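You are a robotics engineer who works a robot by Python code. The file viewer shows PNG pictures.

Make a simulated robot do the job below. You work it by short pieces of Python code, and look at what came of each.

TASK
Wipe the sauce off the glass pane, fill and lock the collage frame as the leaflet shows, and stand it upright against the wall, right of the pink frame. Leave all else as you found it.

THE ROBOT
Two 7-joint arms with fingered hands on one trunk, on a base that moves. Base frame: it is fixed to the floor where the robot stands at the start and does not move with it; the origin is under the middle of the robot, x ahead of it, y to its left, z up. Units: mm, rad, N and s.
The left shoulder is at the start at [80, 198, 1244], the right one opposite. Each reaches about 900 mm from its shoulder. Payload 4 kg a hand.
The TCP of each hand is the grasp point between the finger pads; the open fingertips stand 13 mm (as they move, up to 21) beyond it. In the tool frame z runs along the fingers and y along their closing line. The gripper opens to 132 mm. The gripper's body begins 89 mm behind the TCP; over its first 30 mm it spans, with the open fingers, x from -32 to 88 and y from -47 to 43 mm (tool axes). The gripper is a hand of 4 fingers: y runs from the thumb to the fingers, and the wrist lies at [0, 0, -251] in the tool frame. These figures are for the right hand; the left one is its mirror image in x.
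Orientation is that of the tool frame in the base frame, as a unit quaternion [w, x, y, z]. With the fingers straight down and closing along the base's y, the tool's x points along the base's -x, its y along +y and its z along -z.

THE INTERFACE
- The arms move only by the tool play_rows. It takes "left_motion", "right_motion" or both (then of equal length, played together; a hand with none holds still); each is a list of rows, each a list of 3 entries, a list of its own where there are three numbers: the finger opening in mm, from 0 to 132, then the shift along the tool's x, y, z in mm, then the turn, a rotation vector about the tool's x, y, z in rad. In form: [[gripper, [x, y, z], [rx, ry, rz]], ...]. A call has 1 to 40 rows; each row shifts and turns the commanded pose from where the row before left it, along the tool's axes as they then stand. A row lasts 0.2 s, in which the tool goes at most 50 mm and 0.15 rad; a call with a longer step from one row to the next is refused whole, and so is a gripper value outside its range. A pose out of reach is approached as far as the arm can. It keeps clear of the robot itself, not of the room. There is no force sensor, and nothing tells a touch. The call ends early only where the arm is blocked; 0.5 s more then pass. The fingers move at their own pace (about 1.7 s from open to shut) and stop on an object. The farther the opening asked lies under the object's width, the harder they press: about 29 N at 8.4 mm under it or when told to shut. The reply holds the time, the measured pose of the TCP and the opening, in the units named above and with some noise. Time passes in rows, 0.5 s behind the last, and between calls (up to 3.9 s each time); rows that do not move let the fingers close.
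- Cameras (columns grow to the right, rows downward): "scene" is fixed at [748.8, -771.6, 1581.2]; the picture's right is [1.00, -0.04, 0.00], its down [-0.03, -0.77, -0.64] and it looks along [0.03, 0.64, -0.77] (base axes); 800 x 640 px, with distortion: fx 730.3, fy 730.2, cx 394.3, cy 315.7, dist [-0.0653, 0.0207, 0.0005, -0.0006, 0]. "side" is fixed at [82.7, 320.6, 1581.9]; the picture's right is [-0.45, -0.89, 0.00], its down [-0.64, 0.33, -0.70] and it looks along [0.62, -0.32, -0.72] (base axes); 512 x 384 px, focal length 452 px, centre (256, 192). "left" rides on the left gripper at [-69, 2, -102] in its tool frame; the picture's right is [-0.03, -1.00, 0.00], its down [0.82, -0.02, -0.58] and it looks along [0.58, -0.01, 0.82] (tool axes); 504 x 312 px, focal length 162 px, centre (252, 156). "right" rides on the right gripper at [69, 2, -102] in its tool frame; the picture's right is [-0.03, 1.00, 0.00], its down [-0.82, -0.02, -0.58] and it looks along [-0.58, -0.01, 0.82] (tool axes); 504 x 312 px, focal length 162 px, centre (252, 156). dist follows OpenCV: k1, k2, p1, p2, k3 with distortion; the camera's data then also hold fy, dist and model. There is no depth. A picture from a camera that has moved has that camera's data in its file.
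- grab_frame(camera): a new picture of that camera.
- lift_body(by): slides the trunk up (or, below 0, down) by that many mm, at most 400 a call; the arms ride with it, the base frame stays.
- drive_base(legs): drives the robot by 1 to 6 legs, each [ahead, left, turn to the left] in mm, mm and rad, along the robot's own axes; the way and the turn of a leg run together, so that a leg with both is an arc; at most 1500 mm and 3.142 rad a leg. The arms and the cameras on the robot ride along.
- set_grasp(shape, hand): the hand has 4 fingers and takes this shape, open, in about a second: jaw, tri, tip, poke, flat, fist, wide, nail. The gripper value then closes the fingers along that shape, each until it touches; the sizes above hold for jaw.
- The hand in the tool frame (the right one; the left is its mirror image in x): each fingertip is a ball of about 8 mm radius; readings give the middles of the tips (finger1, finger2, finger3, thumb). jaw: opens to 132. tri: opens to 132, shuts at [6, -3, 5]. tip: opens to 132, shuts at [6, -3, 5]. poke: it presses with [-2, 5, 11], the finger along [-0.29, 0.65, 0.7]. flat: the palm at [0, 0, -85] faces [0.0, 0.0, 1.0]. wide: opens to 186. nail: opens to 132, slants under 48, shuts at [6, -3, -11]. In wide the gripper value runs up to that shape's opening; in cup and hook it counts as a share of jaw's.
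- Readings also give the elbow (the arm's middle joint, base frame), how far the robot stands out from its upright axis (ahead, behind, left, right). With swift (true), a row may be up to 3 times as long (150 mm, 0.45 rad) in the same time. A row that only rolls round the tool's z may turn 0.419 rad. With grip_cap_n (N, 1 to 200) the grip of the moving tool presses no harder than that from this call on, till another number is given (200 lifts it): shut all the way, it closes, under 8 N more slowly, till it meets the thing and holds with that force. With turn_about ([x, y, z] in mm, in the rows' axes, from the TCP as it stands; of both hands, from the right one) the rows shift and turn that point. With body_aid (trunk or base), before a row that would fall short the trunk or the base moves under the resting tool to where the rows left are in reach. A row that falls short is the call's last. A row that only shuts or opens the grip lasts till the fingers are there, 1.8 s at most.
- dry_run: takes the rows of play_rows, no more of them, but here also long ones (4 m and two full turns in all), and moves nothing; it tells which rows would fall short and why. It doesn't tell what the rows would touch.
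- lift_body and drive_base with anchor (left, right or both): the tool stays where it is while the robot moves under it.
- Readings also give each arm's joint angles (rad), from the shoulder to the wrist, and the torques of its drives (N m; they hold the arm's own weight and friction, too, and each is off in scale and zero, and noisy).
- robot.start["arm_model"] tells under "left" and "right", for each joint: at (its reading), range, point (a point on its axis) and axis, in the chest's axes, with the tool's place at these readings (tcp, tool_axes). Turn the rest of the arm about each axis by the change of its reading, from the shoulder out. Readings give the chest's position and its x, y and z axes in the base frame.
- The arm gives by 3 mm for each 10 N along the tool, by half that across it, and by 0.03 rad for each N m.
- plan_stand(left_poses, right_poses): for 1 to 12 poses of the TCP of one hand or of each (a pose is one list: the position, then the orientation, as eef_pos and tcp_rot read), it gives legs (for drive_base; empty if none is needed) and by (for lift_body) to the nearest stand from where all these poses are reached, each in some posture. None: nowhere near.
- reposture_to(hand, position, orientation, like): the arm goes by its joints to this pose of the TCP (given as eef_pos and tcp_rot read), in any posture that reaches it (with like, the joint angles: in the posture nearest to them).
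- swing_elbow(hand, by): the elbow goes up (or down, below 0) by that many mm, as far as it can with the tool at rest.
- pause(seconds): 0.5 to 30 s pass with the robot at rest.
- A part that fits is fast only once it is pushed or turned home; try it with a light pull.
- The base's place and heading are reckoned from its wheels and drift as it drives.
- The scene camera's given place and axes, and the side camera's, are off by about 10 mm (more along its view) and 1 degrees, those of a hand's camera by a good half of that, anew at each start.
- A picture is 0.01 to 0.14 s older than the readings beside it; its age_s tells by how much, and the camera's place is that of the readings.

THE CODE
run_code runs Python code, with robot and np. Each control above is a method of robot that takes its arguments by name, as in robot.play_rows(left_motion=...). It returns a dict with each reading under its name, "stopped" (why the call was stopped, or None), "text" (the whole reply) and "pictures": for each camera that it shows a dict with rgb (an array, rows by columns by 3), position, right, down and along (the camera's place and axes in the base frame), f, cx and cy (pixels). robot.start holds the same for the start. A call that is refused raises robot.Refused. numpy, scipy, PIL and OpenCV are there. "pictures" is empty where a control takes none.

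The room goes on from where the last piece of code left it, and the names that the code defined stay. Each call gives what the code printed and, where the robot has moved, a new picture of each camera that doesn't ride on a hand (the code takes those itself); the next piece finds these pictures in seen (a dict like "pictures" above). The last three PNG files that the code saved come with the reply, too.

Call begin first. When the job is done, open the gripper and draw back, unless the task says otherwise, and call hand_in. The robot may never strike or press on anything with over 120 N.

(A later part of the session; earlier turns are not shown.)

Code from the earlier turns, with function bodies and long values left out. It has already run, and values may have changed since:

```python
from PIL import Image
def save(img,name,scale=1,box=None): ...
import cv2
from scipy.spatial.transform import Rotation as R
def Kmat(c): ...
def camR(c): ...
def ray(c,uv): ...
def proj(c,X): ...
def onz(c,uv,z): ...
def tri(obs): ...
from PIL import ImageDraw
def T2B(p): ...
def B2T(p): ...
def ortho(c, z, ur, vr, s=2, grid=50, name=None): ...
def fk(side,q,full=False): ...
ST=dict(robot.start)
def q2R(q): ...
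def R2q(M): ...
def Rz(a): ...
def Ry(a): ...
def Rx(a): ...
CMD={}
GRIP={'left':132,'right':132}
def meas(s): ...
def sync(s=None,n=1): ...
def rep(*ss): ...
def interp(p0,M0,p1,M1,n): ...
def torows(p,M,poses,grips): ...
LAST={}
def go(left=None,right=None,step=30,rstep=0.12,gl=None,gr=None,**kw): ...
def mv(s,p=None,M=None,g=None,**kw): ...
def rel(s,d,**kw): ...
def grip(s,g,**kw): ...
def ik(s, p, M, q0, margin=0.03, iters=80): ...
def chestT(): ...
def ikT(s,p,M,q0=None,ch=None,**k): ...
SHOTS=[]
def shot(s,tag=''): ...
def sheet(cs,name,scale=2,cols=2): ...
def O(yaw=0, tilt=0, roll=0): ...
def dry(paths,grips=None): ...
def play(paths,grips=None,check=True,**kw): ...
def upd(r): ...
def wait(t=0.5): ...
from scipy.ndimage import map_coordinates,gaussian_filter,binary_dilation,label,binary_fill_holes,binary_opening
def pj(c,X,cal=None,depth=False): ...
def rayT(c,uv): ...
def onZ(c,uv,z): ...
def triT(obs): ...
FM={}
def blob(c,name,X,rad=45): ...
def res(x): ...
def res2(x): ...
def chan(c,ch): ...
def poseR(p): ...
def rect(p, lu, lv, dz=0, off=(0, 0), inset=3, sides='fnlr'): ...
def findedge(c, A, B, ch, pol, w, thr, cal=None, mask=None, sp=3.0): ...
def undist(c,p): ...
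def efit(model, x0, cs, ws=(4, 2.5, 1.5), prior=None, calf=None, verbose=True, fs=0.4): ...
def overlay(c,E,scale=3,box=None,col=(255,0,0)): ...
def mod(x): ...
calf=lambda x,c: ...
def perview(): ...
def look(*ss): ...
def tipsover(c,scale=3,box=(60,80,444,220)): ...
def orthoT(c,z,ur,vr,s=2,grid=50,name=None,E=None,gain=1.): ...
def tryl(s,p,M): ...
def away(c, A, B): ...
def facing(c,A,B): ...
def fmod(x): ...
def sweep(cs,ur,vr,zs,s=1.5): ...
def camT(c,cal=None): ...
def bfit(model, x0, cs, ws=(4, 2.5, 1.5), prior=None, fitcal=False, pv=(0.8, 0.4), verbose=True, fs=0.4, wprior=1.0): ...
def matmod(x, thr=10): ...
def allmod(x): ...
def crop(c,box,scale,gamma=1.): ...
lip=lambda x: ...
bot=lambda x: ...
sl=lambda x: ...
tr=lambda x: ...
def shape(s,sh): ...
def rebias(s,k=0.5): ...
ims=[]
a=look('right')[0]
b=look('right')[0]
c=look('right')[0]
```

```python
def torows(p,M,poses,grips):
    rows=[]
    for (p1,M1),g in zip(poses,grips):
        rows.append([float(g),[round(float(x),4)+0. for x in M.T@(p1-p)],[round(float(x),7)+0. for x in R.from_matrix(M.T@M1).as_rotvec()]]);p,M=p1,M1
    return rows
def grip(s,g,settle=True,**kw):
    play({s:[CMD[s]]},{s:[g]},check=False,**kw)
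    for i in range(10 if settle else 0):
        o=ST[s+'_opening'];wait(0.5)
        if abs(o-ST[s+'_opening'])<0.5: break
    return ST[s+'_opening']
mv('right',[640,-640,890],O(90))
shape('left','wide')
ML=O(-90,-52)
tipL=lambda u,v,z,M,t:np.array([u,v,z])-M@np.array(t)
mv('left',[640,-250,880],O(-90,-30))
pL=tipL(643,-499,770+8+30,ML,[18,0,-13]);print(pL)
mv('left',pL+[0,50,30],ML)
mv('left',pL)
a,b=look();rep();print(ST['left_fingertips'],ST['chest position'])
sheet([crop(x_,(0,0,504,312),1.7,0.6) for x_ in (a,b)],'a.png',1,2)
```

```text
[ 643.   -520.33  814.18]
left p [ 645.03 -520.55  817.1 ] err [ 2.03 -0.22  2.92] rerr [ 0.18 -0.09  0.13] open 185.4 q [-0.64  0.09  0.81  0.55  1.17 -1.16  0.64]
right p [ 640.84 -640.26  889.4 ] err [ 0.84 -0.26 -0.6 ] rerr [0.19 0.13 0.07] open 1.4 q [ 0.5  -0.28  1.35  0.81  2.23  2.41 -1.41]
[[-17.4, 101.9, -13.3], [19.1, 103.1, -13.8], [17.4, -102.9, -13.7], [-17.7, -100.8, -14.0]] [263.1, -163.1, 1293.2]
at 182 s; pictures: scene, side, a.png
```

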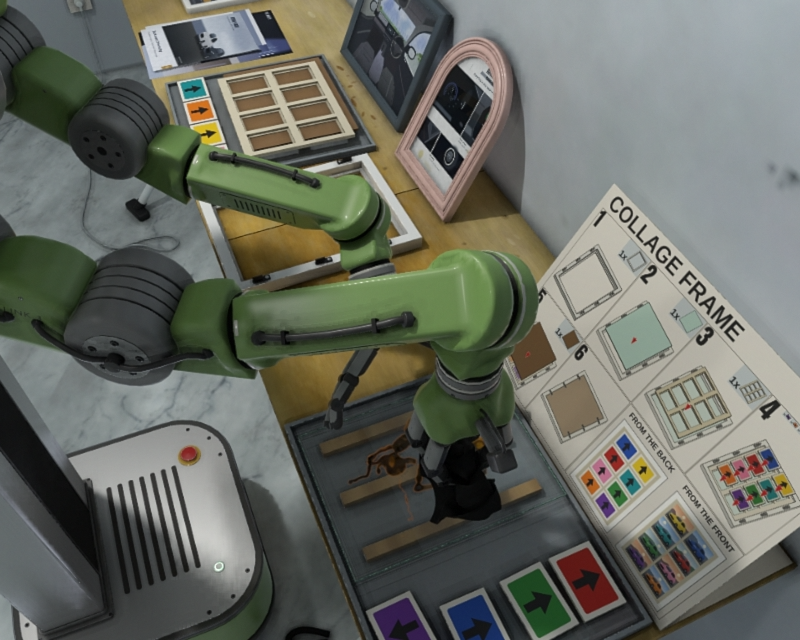

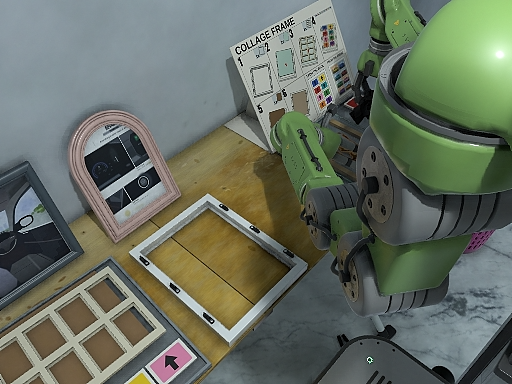

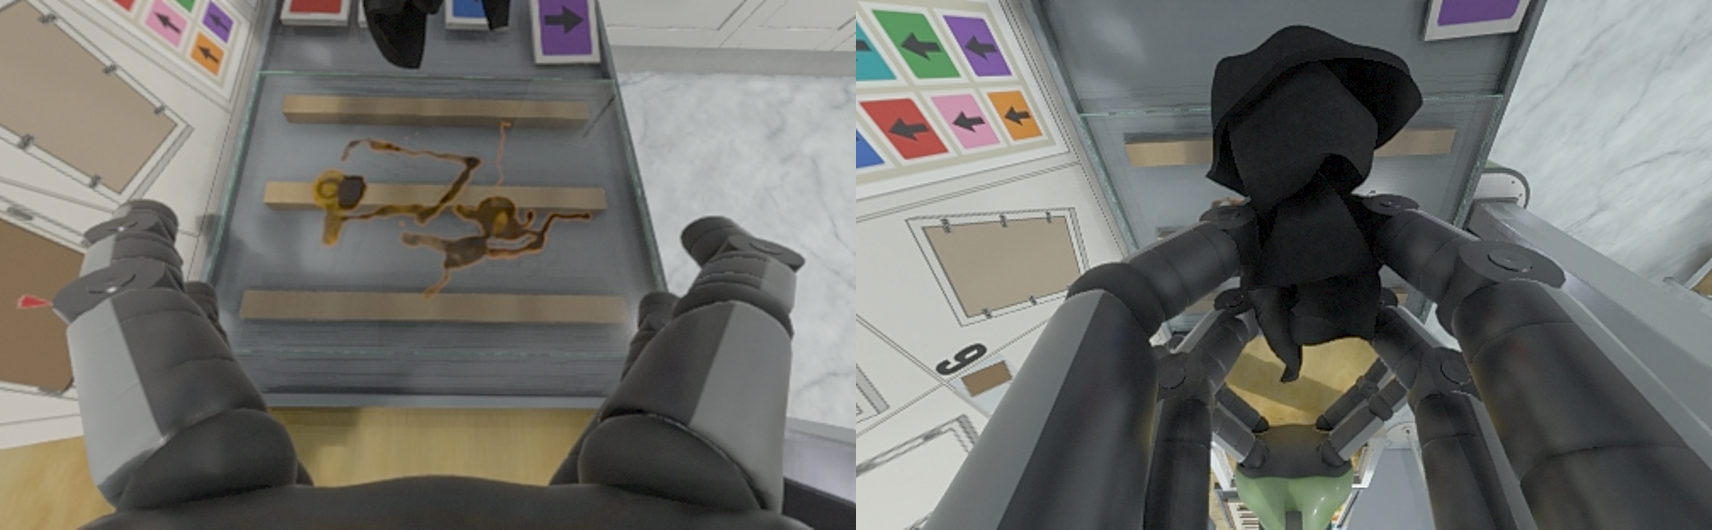

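```python
def cal_bias(s,n=3):
    # estimate the true commanded pose from a few tiny moves in free air
    es=[];rs=[]
    for i in range(n):
        play({s:[(CMD[s][0]+[0,0,0.2*(-1)**i],CMD[s][1])]},check=False)
        p,M=meas(s);es.append(p-CMD[s][0]);rs.append(R.from_matrix(M@CMD[s][1].T).as_rotvec())
    CMD[s]=(CMD[s][0]+np.mean(es,0),R.from_rotvec(np.mean(rs,0)).as_matrix()@CMD[s][1])
    return np.array(es),np.degrees(rs)
print(cal_bias('left',5))
for i in range(3):
    play({'left':[CMD['left']]},check=False);print('zero row',meas('left')[0]-CMD['left'][0])
mv('left',pL-[0,0,22],ML,step=10)
for z in np.arange(pL[2]-26,pL[2]-37,-1.5):
    mv('left',[pL[0],pL[1],z]);print(round(z,1),meas('left')[0],np.array(ST['left_joint torques']),np.array(ST['left_fingertips'])[1:3].ravel())
    if meas('left')[0][2]-z>2.5: break
a=look('left')[0];sheet([a],'a.png',2)
```

```text
(array([[ 1.59, -0.27,  3.22],
       [ 1.97, -1.26,  2.82],
       [ 2.06, -1.3 ,  2.92],
       [ 2.06, -1.3 ,  3.02],
       [ 2.69,  1.56,  1.82]]), array([[ 0.18, -0.09,  0.13],
       [ 0.09,  0.04,  0.17],
       [ 0.07, -0.11,  0.24],
       [ 0.07, -0.11,  0.24],
       [ 0.07, -0.11,  0.24]]))
zero row [ 0.65  2.17 -0.94]
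zero row [ 0.61  2.08 -1.04]
zero row [ 0.65  2.17 -1.04]
788.2 [ 642.91 -519.66  786.9 ] [-0.05 18.22 15.94  5.12  0.9   0.35  0.06] [  19.1  103.1  -13.8   17.4 -102.9  -13.7]
786.7 [ 642.14 -520.01  785.8 ] [-0.18 18.39 15.75  4.88  1.04  0.24  0.02] [  19.1  103.1  -13.8   17.4 -102.9  -13.7]
785.2 [ 642.31 -519.54  783.4 ] [-0.62 15.59 14.62  4.42  0.51  0.06  0.16] [  19.1  103.1  -13.8   17.4 -102.9  -13.7]
783.7 [ 642.69 -519.37  783.2 ] [-0.73 13.4  11.94  2.64  0.06 -0.23  0.18] [  18.6  101.   -12.4   17.4 -102.9  -13.7]
782.2 [ 641.85 -521.08  783.5 ] [-0.4  14.19 11.49  3.22  0.12 -0.06  0.08] [  18.   103.1  -13.3   17.4 -102.9  -13.7]
780.7 [ 641.95 -520.8   783.3 ] [ 0.47 11.98  9.8   1.97 -0.75 -0.14  0.1 ] [  18.   103.1  -13.3   18.5 -101.8  -11.5]
at 197 s; pictures: scene, side, a.png
```

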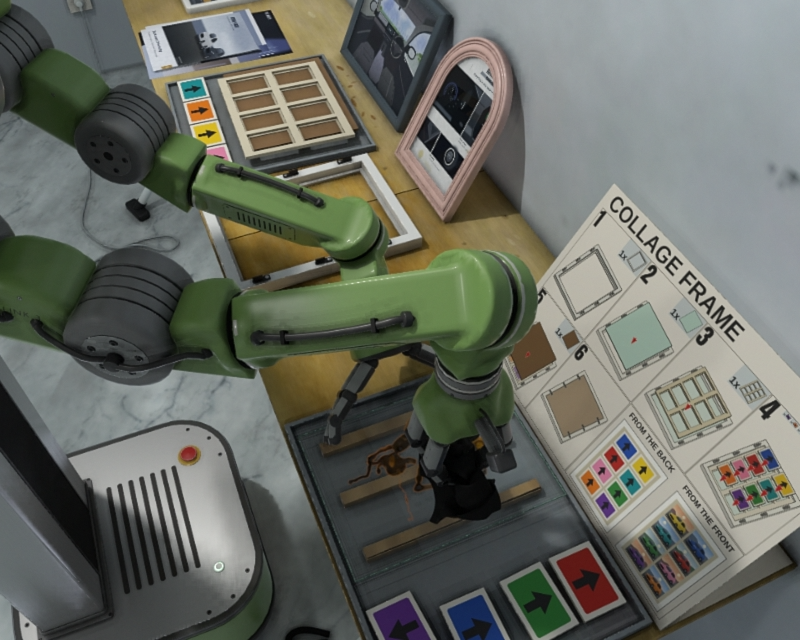

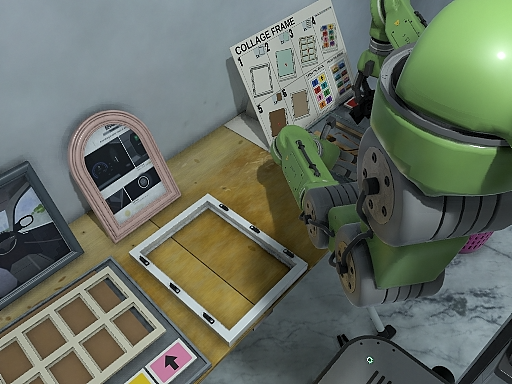

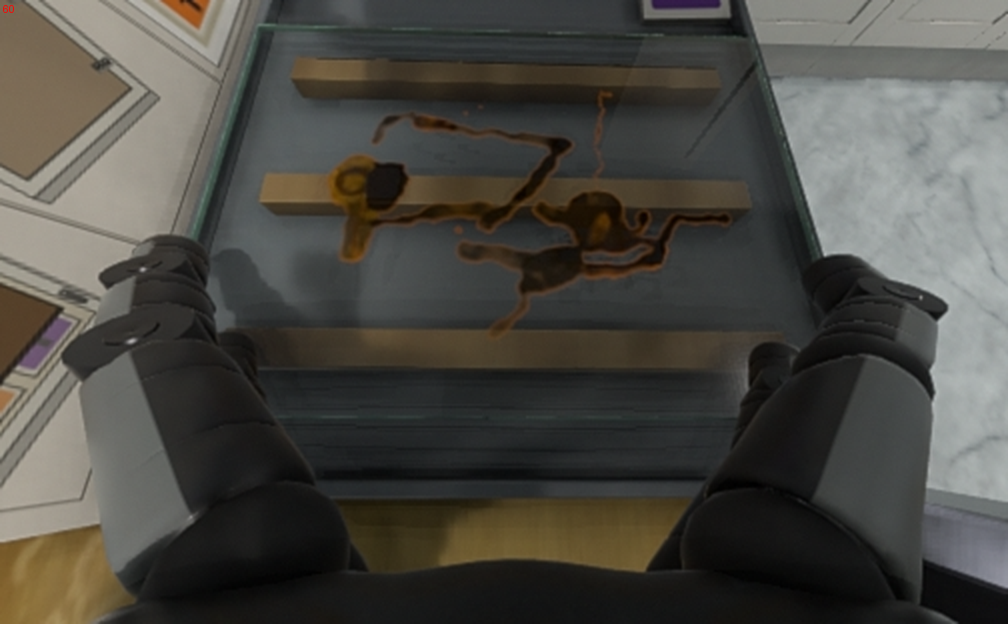

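```python
rebias('right',0.5)
mv('right',[650,-615,850],O(90,-5),step=15)
mv('right',[650,-600,812],step=8)
for z in np.arange(806,778,-2.5):
    mv('right',[650,-600,z]);print(round(z,1),meas('right')[0],np.array(ST['right_joint torques']),ST['right_opening'],np.array(ST['right_fingertips'])[:,2])
    if meas('right')[0][2]-z>2.5: break
a,b=look();sheet([crop(x_,(0,0,504,312),1.8,0.6) for x_ in (a,b)],'a.png',1,2)
```

```text
806.0 [ 649.84 -599.57  805.3 ] [-1.17  9.95 13.35  7.69  0.34  0.19  0.19] 1.5 [5.8 5.  6.4 6.2]
803.5 [ 650.39 -599.24  801.7 ] [-0.66  9.97 13.17  7.49  0.28  0.23  0.13] 1.5 [5.8 5.  6.4 6.2]
801.0 [ 648.26 -599.52  800.9 ] [-0.46  9.96 13.06  7.51  0.32  0.21  0.09] 1.6 [5.8 5.  6.4 6.2]
798.5 [ 650.25 -598.76  797.2 ] [-0.78  9.92 13.46  7.53  0.22  0.3   0.08] 1.6 [5.8 5.  6.4 6.2]
796.0 [ 650.69 -598.71  796.1 ] [-0.54 10.49 12.55  7.54  0.38  0.17  0.2 ] 1.6 [5.8 5.  6.4 6.2]
793.5 [ 649.34 -598.32  793.3 ] [-0.52  9.62 12.77  7.43  0.31  0.21  0.11] 1.6 [5.8 5.  6.4 6.2]
791.0 [ 649.62 -599.59  791.5 ] [-0.4   9.74 12.42  7.02  0.21  0.19  0.12] 1.6 [5.8 5.  6.4 6.2]
788.5 [ 650.57 -598.45  790.5 ] [-1.08  8.16 11.12  6.13  0.36  0.26  0.13] 1.8 [5.8 5.  6.4 6.2]
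786.0 [ 650.49 -598.1   789.2 ] [-1.11  6.71  9.01  5.02  0.28  0.19  0.17] 1.8 [5.8 5.  6.4 6.2]
at 214 s; pictures: scene, side, a.png
```

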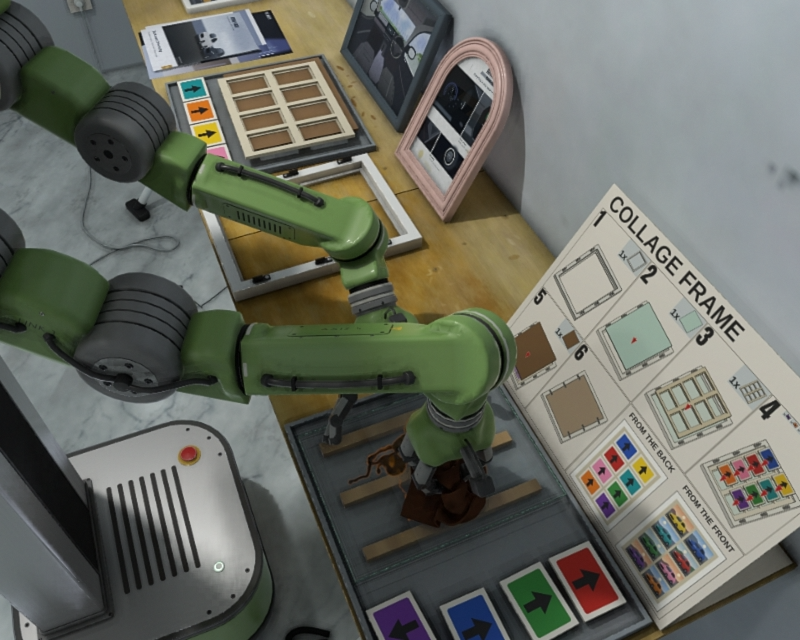

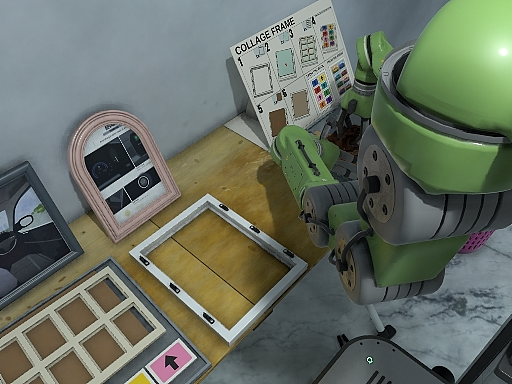

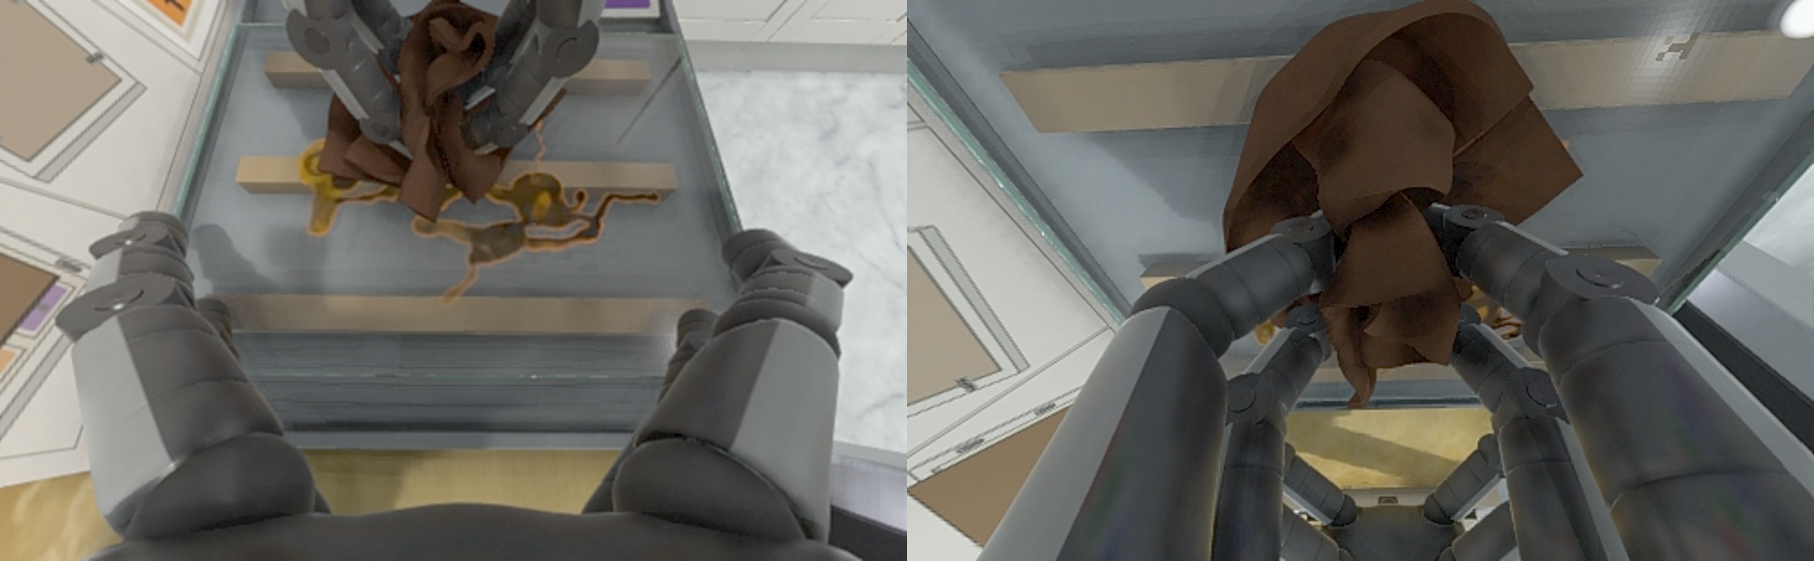

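```python
def stroke(pts,z,step=12,M=None):
    s='right';path=[];p,M0=CMD[s]
    for q in pts:
        q=np.array([q[0],q[1],q[2] if len(q)>2 else z],float);M1=M0 if M is None else M
        n=max(1,int(np.ceil(np.linalg.norm(q-p)/step)),int(np.ceil(R.from_matrix(M0.T@M1).magnitude()/0.1)));path+=interp(p,M0,q,M1,n);p=q;M0=M1
    play({s:path})
    print('at',meas(s)[0],'dz',round(meas(s)[0][2]-CMD[s][0][2],1),np.array(ST['right_joint torques'])[1:4],ST['right_opening'],'L',meas('left')[0])
stroke([(720,-600)],786);a=shot('left')
stroke([(570,-600)],786);b=shot('left')
sheet([crop(x_,(60,0,444,260),2.3,0.7) for x_ in (a,b)],'a.png',1,2)
```

```text
at [ 720.4  -598.36  788.7 ] dz 2.7 [10.44  9.75  5.54] 1.8 L [ 642.87 -519.75  782.6 ]
at [ 570.95 -599.1   789.2 ] dz 3.2 [3.38 7.62 3.84] 1.9 L [ 643.13 -519.63  782.7 ]
at 224 s; pictures: scene, side, a.png
```

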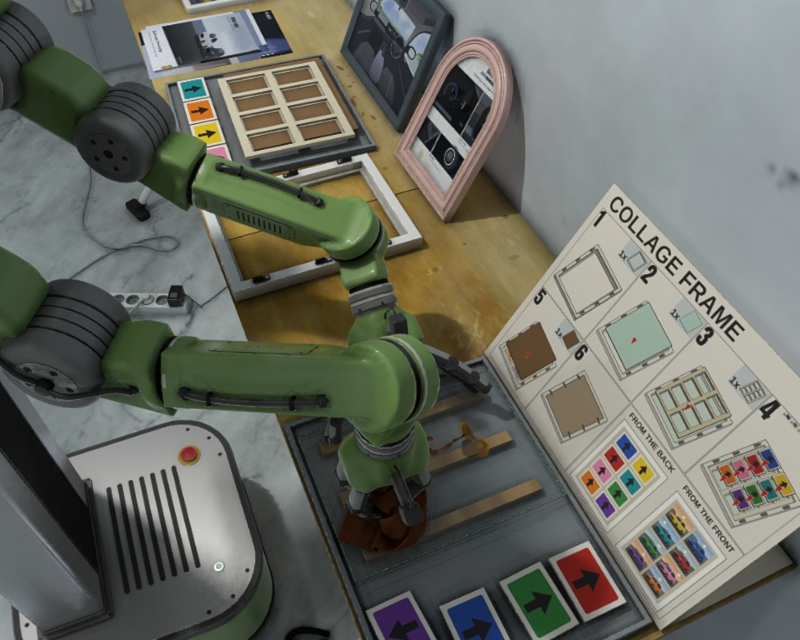

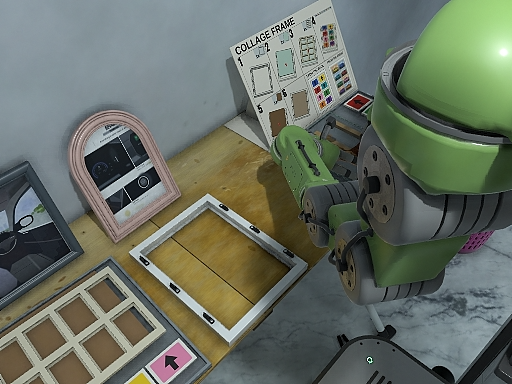

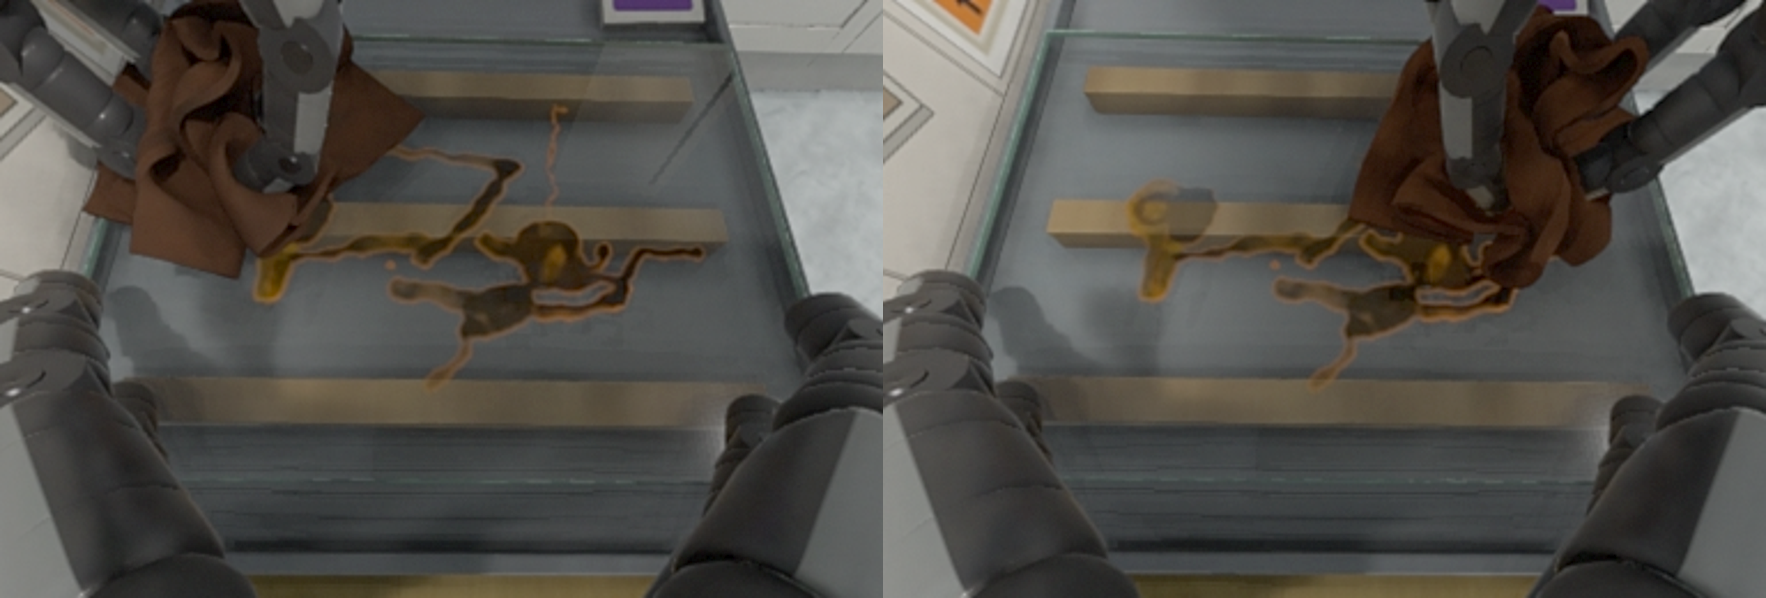

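```python
stroke([(570,-618),(710,-618),(710,-605),(565,-605)],785)
stroke([(565,-590),(725,-590),(725,-582),(555,-582),(555,-575),(722,-575),(560,-575)],784.5,M=O(90,-1))
stroke([(640,-620)],784.5)
a=look('left')[0]
sheet([crop(a,(60,0,444,260),3,0.7)],'a.png',1,2)
```

```text
at [ 568.8  -604.06  788.8 ] dz 3.8 [2.55 6.53 3.18] 1.8 L [ 643.16 -519.54  782.7 ]
at [ 561.05 -574.46  787.6 ] dz 3.1 [2.87 7.93 4.38] 1.9 L [ 642.71 -519.9   782.5 ]
at [ 641.18 -618.76  787.8 ] dz 3.3 [7.03 9.67 5.45] 1.9 L [ 642.56 -519.74  782.6 ]
at 251 s; pictures: scene, side, a.png
```

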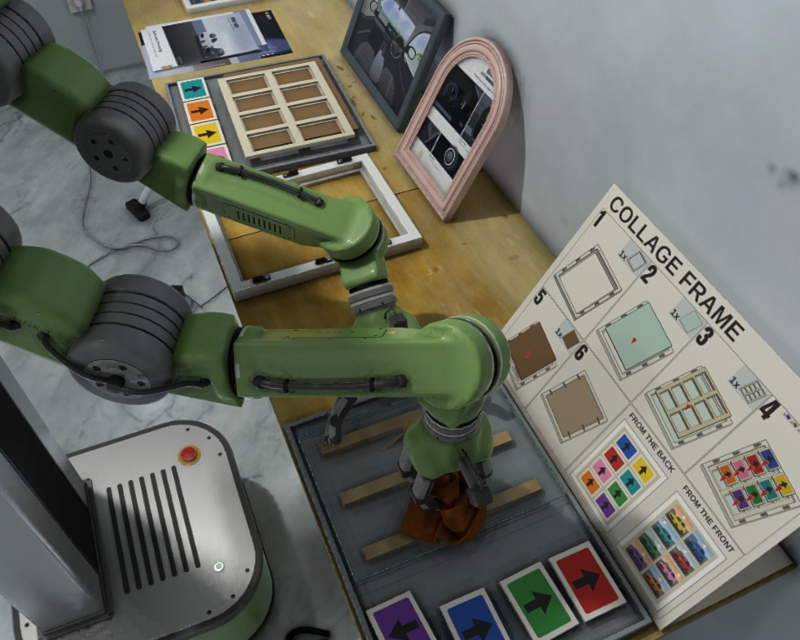

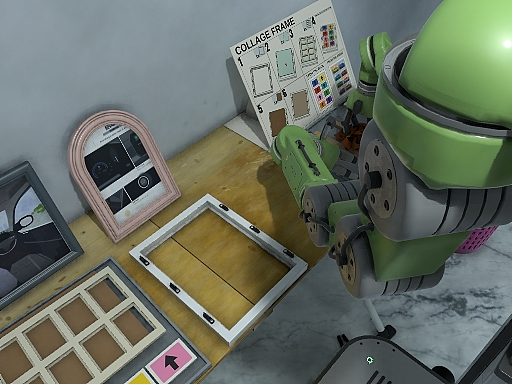

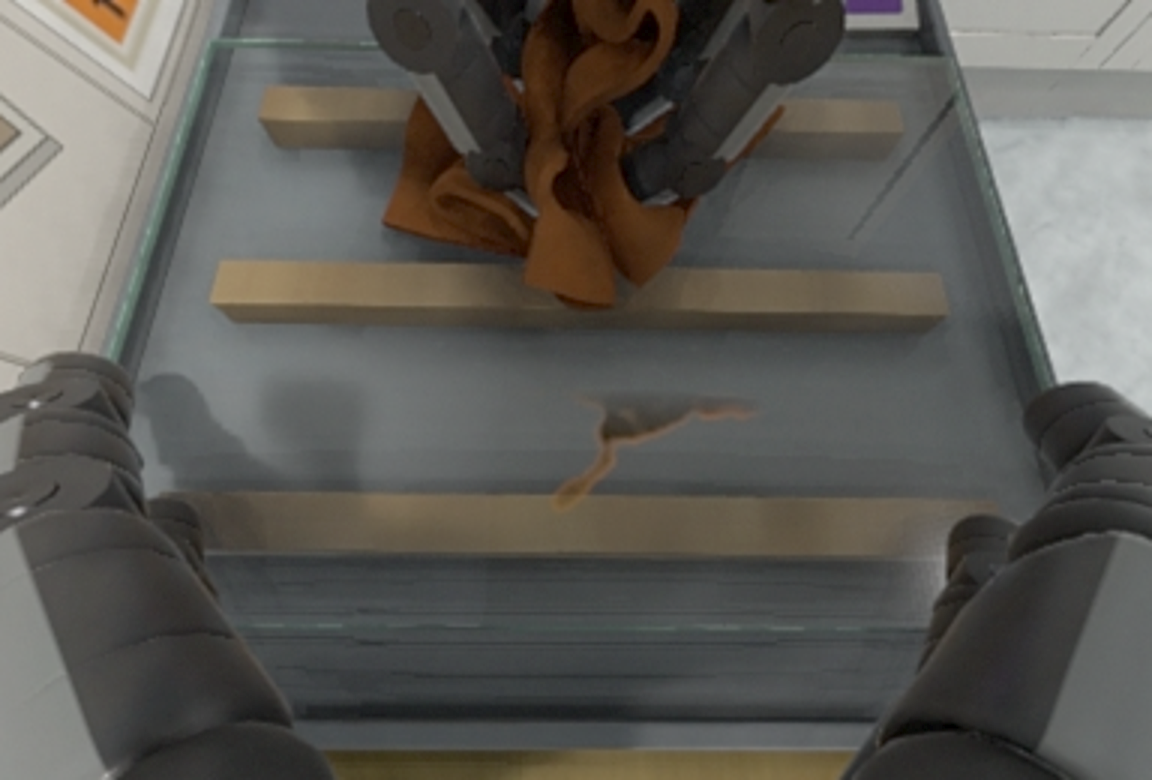

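```python
rel('left',[0,0,12],step=6)
ML=O(-90,-64);pL=tipL(643,-494,769.3+8,ML,[18,0,-13]);print(pL)
mv('left',pL+[0,0,8],ML)
for z in np.arange(pL[2]+2,pL[2]-6,-1.5):
    mv('left',[pL[0],pL[1],z]);print(round(z,1),meas('left')[0],np.array(ST['left_joint torques']))
    if meas('left')[0][2]-z>2.0: break
stroke([(640,-560),(590,-560),(690,-560),(680,-548),(605,-548),(612,-538),(668,-538)],784.5)
a=look('left')[0]
stroke([(668,-532),(618,-532),(665,-532),(618,-538),(668,-538),(640,-600)],784.5)
b=look('left')[0]
sheet([crop(x_,(60,0,444,260),2.3,0.7) for x_ in (a,b)],'a.png',1,2)
```

```text
[ 643.   -513.58  787.78]
789.8 [ 642.32 -514.01  788.9 ] [ 0.01 16.56 13.23  3.91  0.57  0.24  0.12]
788.3 [ 642.49 -513.54  790.2 ] [-0.42 13.87 12.81  3.47  0.22 -0.02  0.1 ]
786.8 [ 641.54 -513.83  786.2 ] [ 0.89 14.34 10.62  2.9  -0.32  0.27  0.02]
785.3 [ 643.05 -512.89  788.2 ] [-0.44 12.13  8.92  2.05 -0.64 -0.09 -0.06]
at [ 668.73 -536.94  787.5 ] dz 3.0 [6.27 8.54 4.83] 1.9 L [ 644.83 -513.55  787.8 ]
at [ 640.79 -596.66  788.2 ] dz 3.7 [6.53 8.68 4.42] 1.9 L [ 644.17 -513.62  787.5 ]
at 272 s; pictures: scene, side, a.png
```

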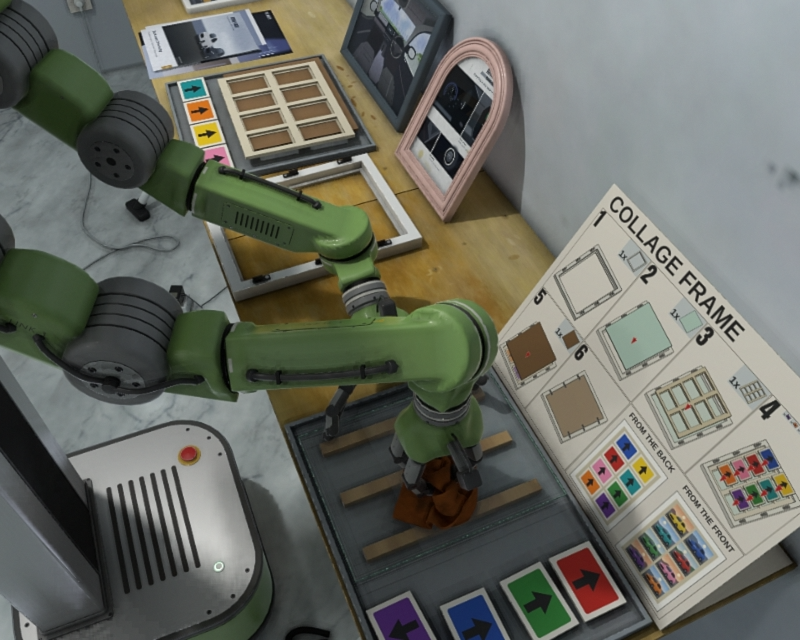

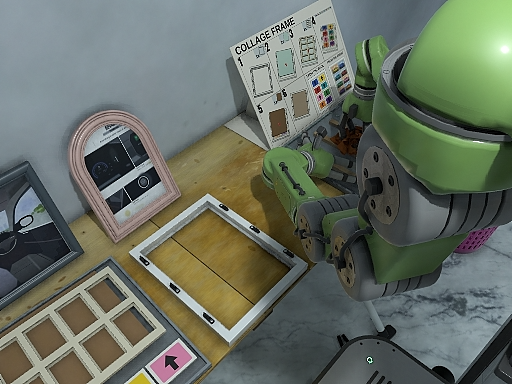

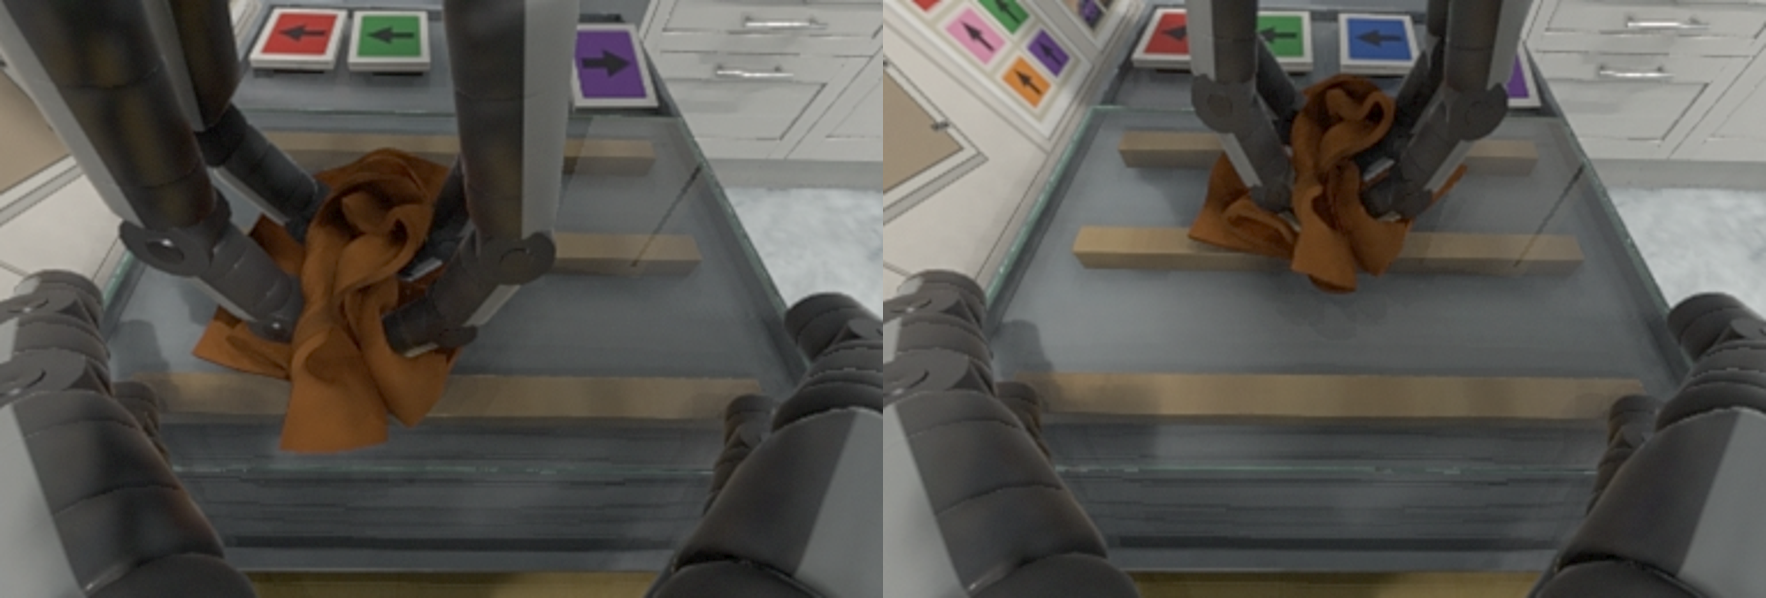

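```python
stroke([(570,-622),(715,-622),(728,-603),(560,-603),(548,-586),(735,-586),(735,-572),(548,-572),(570,-560),(712,-560),(700,-550),(590,-550),(615,-534),(668,-534),(640,-590)],784.5,step=14)
mv('right',[640,-590,900],step=12)
mv('right',[640,-660,910])
a=look('left')[0]
rel('left',[0,0,25],step=8)
mv('left',[643,-500,830],O(-90,-40))
b=look('left')[0]
sheet([crop(x_,(60,0,444,280),2.3,0.7) for x_ in (a,b)],'a.png',1,2)
```

```text
at [ 641.01 -588.54  787.4 ] dz 2.9 [5.27 7.34 4.39] 1.9 L [ 644.51 -513.85  787.2 ]
at 302 s; pictures: scene, side, a.png
```

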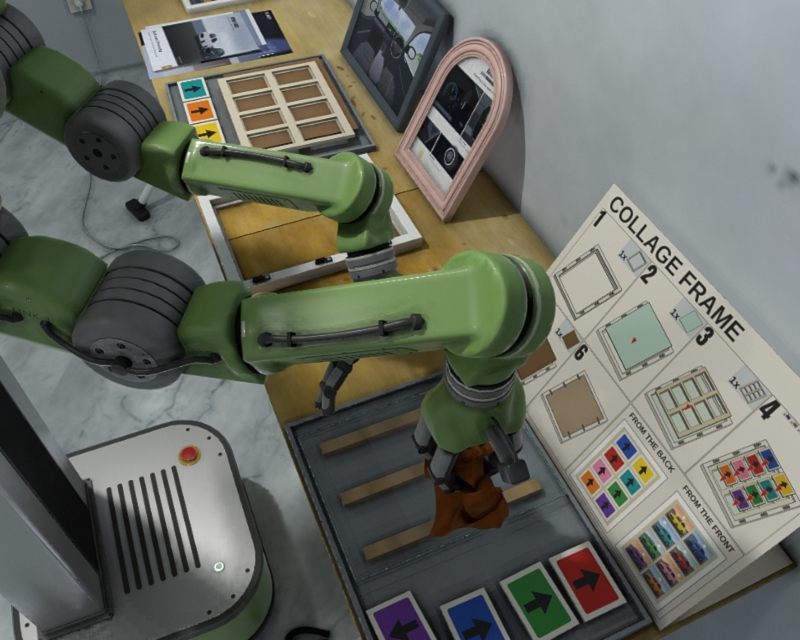

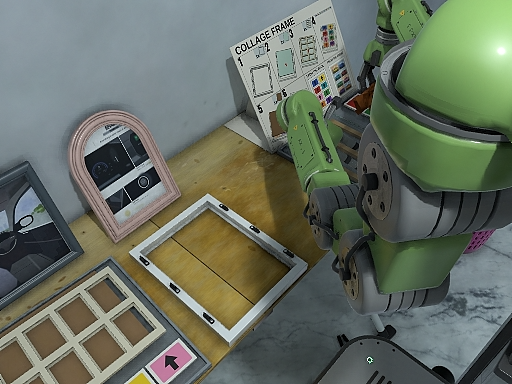

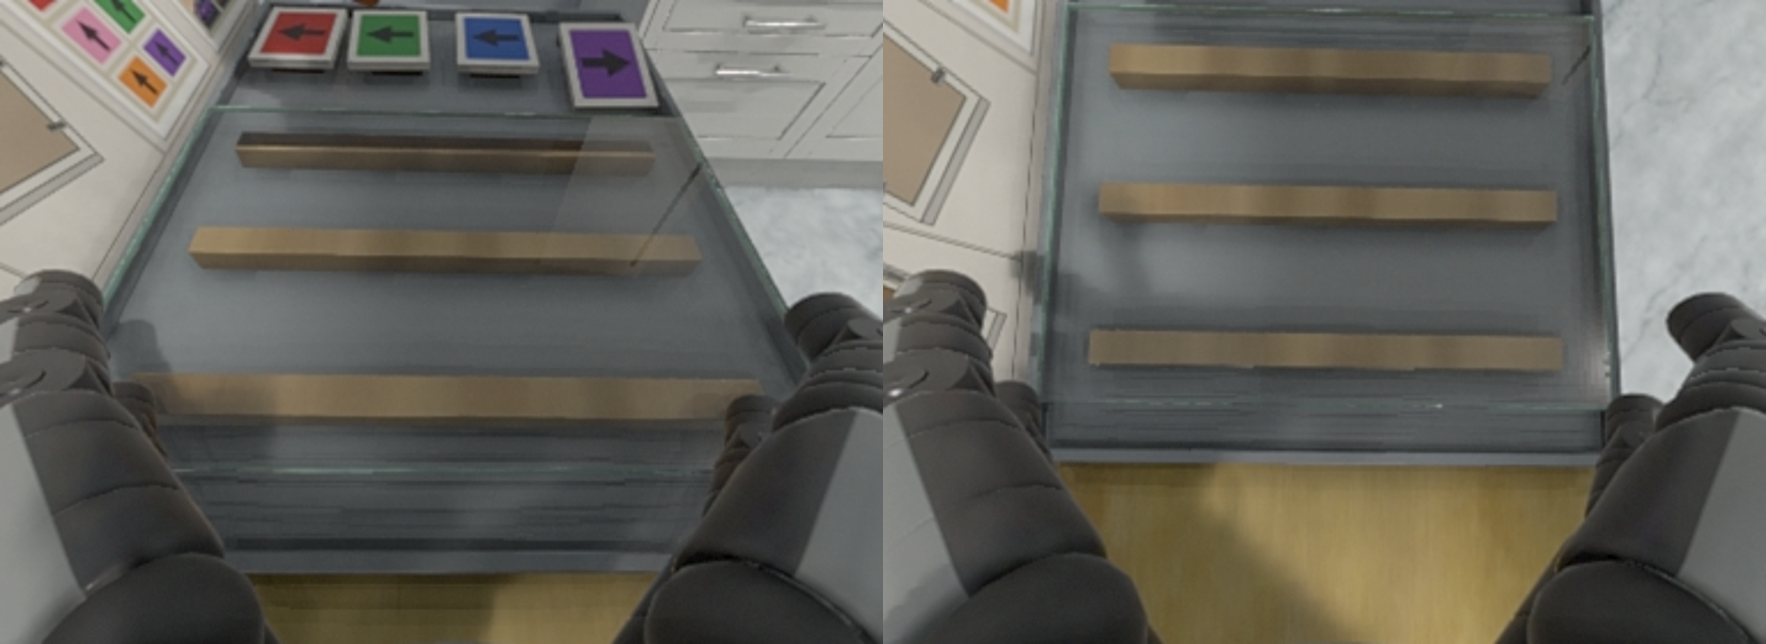

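```python
mv('left',[643,-400,880],O(-90,-30))
mv('left',[640,0,880],O(-90))
shape('left','jaw')
mv('right',[612,-285,900],O(90))
mv('right',[612,-285,774],step=10)
grip('right',75)
mv('right',[612,-285,870],step=10)
grip('right',132)
a=look('right')[0]
tryl('right',[590,-575,840],O(0,20));tryl('right',[680,-575,840],O(0,20))
def enh(c,z=769.5):
    im=orthoT(c,z,(500,790),(-690,-465),3,0).astype(float);d=im[...,0]-im[...,2]
    return np.clip(np.stack([(gaussian_filter(d,2)+12)*10]*3,-1),0,255).astype(np.uint8)
sheet([orthoT(SHOTS[-2],769.5,(500,790),(-690,-465),3,0,gain=2),enh(SHOTS[-2]),orthoT(a,760,(500,790),(-420,-195),3,20)],'a.png',0.85,3)
```

```text
at 333 s; pictures: scene, side, a.png
```

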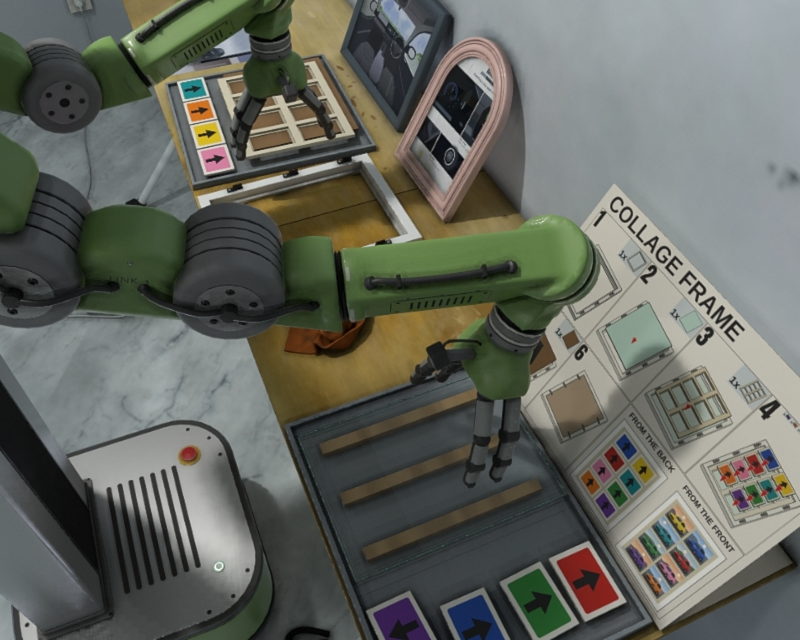

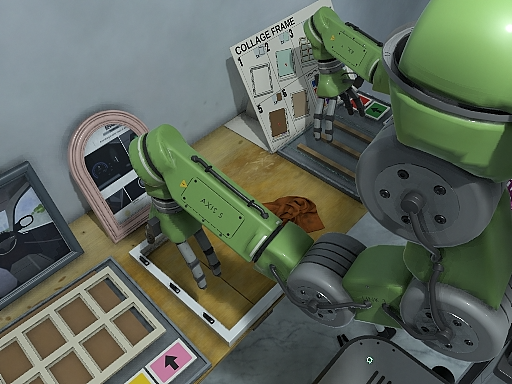

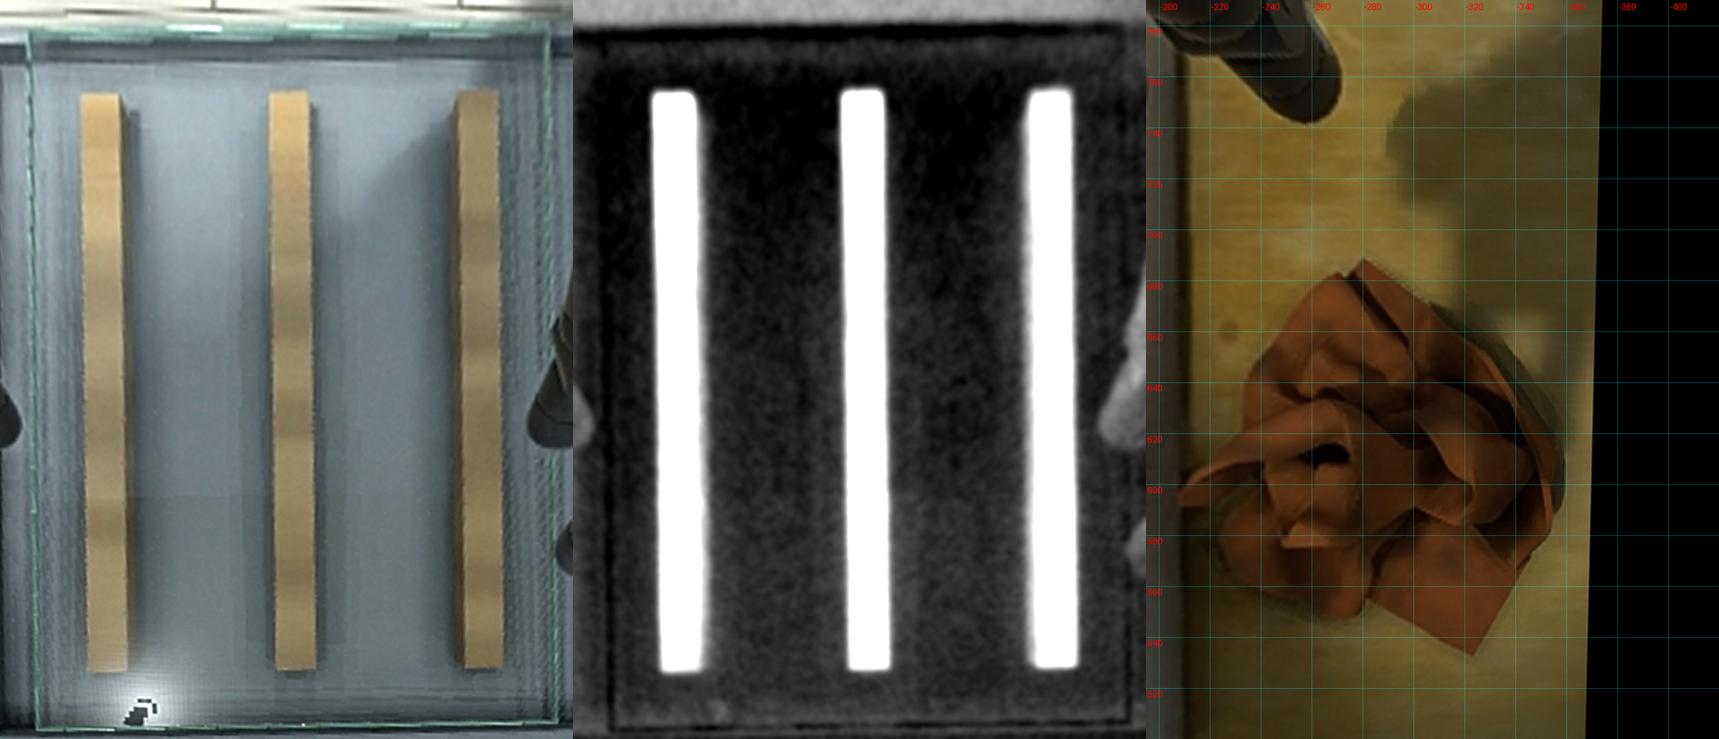

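```python
def findedge(c,A,B,ch,pol,w,thr,cal=None,mask=None,sp=3.):
    n=int(np.clip(np.linalg.norm(B-A)/1.5,4,250));t=np.linspace(0,1,n);X=A+np.outer(t,B-A)
    uv,dz=pj(c,X,cal,True);H,W=c['rgb'].shape[:2]
    ok=(dz>20)&(uv[:,0]>w+2)&(uv[:,0]<W-w-3)&(uv[:,1]>w+2)&(uv[:,1]<H-w-3)
    if ok.sum()<2: return None
    X=X[ok];uv=uv[ok];d=uv[-1]-uv[0];L=np.linalg.norm(d)
    if L<5: return None
    st=max(1,int(sp*len(uv)/L));uv=uv[::st];X=X[::st];d/=L;nr=np.array([-d[1],d[0]])
    if mask is None and c['side'] in FM: mask=c.get('mask',FM[c['side']])
    if mask is not None:
        k=~mask[uv[:,1].astype(int),uv[:,0].astype(int)];uv=uv[k];X=X[k]
        if len(uv)==0: return None
    h=8 if abs(pol)==2 else 3
    s=np.arange(-w-h/4,w+h/4+.01,0.25);im=chan(c,ch);pr=0;al=(-2,-1,0,1,2) if abs(pol)==2 else (-1,0,1)
    for a in al:
        G=uv[:,None,:]+s[None,:,None]*nr+a*d
        pr=pr+map_coordinates(im,[G[...,1],G[...,0]],order=1,mode='nearest')/len(al)
    if abs(pol)==2: pr=pr*np.sign(pol);g=pr[:,h:-h]-np.maximum(pr[:,2*h:],pr[:,:-2*h])
    else:
        g=(pr[:,6:]-pr[:,:-6]);g=np.abs(g) if pol==0 else g*pol
    ss=s[h:-h];i=g.argmax(1);out=[]
    for j,ii in enumerate(i):
        if g[j,ii]<thr or ii==0 or ii==len(ss)-1: continue
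        lo=max(0,ii-5);hi=min(len(ss),ii+6);wt=np.clip(g[j,lo:hi]-0.5*g[j,ii],0,None)
        out.append(uv[j]+nr*(wt@ss[lo:hi])/wt.sum())
    return np.array(out) if len(out)>=2 else None
def handmask(c):
    # rough silhouette of own fingers from the fingertip readings
    s=c['side'];p,M=c['tool'];m=np.zeros((312,504),np.uint8)
    for t in c['tips']:
        t=np.array(t);sg=np.sign(t[1]) or 1;base=np.array([np.sign(t[0])*18,sg*31,-97.])
        d=t-base;L=np.linalg.norm(d);l1,l2=54,57;a=(l1*l1-l2*l2+L*L)/(2*L);hh=np.sqrt(max(l1*l1-a*a,0))
        nn=np.array([0,d[2],-d[1]])*sg;nn/=np.linalg.norm(nn);kn=base+d/L*a+nn*hh
        for A,B,r0,r1 in ((t,kn,10.5,16),(kn,base,16,15)):
            for f in np.linspace(0,1,14):
                uv,dz=pj(c,p+M@(A+(B-A)*f),depth=True)
                if dz[0]>8:
                    rr=(r0+(r1-r0)*f)*162/dz[0]*(1+0.25*np.hypot(*(uv[0]-[252,156]))**2/162**2)
                    cv2.circle(m,(int(uv[0,0]),int(uv[0,1])),int(min(rr,400))+2,1,-1)
    if s=='left': m[280:]=1
    return m>0
def shot(s,tag=''):
    c=dict(robot.grab_frame(camera=s)['pictures'][s]);c['side']=s;c['tag']=tag
    if s in GRIP:
        c['grip']=GRIP[s];c['tool']=meas(s);c['shape']=ST[s+'_shape'];c['tips']=ST[s+'_fingertips'];c['mask']=handmask(c)
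    c['id']=len(SHOTS);SHOTS.append(c);return c
gmod=lambda x:[(a,b,'gr',2,2.5) for a,b in rect(x[:4],x[4],x[5])]
LEAN=28
def GM(yaw): return Rz(yaw)@O(-90,-LEAN),Rz(yaw)@O(-90,LEAN)
TL=np.array([18,0,5.]);TR=np.array([-18,0,5.])
def hands(c,yaw,half,zl=0,zr=0):
    # c: point midway between the four contact balls; half: half distance of the ball centres
    Ml,Mr=GM(yaw);n=Rz(yaw)@np.array([0,1.,0]);c=np.array(c,float)
    return dict(left=(c+n*half+[0,0,zl]-Ml@TL,Ml),right=(c-n*half+[0,0,zr]-Mr@TR,Mr))
h=hands([643,-578,830],0.6,116)
mv('right',[643,-650,850],O(-45,10));mv('right',*h['right'],g=90)
mv('left',[643,-300,870],O(-90,-20),g=90);mv('left',*h['left'])
for s in GRIP: rebias(s,0.6)
g1=look()
go(**hands([643,-578,795],0.6,116),step=12);g2=look()
for s in GRIP: rebias(s,0.4)
rep()
GL=bfit(gmod,[643,-578,768.2,0.6,273,203.5],g1+g2+[SHOTS[i] for i in (g1[0]['id']-1,g1[0]['id']-2)],ws=(3,2,1.5),pv=None);print(GL,LAST['sd']);perview()
def showmask(c):
    im=c['rgb'].copy();im[c['mask'],0]=120;return im
sheet([overlay(c,gmod(GL),1.8) for c in g2]+[cv2.resize(showmask(c),None,fx=1.8,fy=1.8) for c in g2],'a.png',1)
```

```text
left p [ 642.55 -475.73  805.2 ] err [ 0.37 -0.11 -1.6 ] rerr [-0.04 -0.04  0.08] open 88.9 q [-0.7   0.14  0.74  0.72  0.83 -1.53  1.11]
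right p [ 643.11 -679.24  809.5 ] err [-0.58  0.72  0.98] rerr [-0.05 -0.13 -0.22] open 88.4 q [0.76 0.4  0.36 0.88 2.48 2.57 1.42]
w 3 n 1139 med 0.31
w 2 n 1136 med 0.29
w 1.5 n 1013 med 0.22
[ 642.91 -578.7   766.62    0.84  277.55  204.64] [0.06 0.08 0.18 0.04 0.28 0.18]
{73: (109, 0.16), 74: (174, 0.15), 75: (103, 0.9), 76: (183, 0.2), 72: (162, 0.97), 71: (282, 0.12)}
at 344 s; pictures: scene, side, a.png
```

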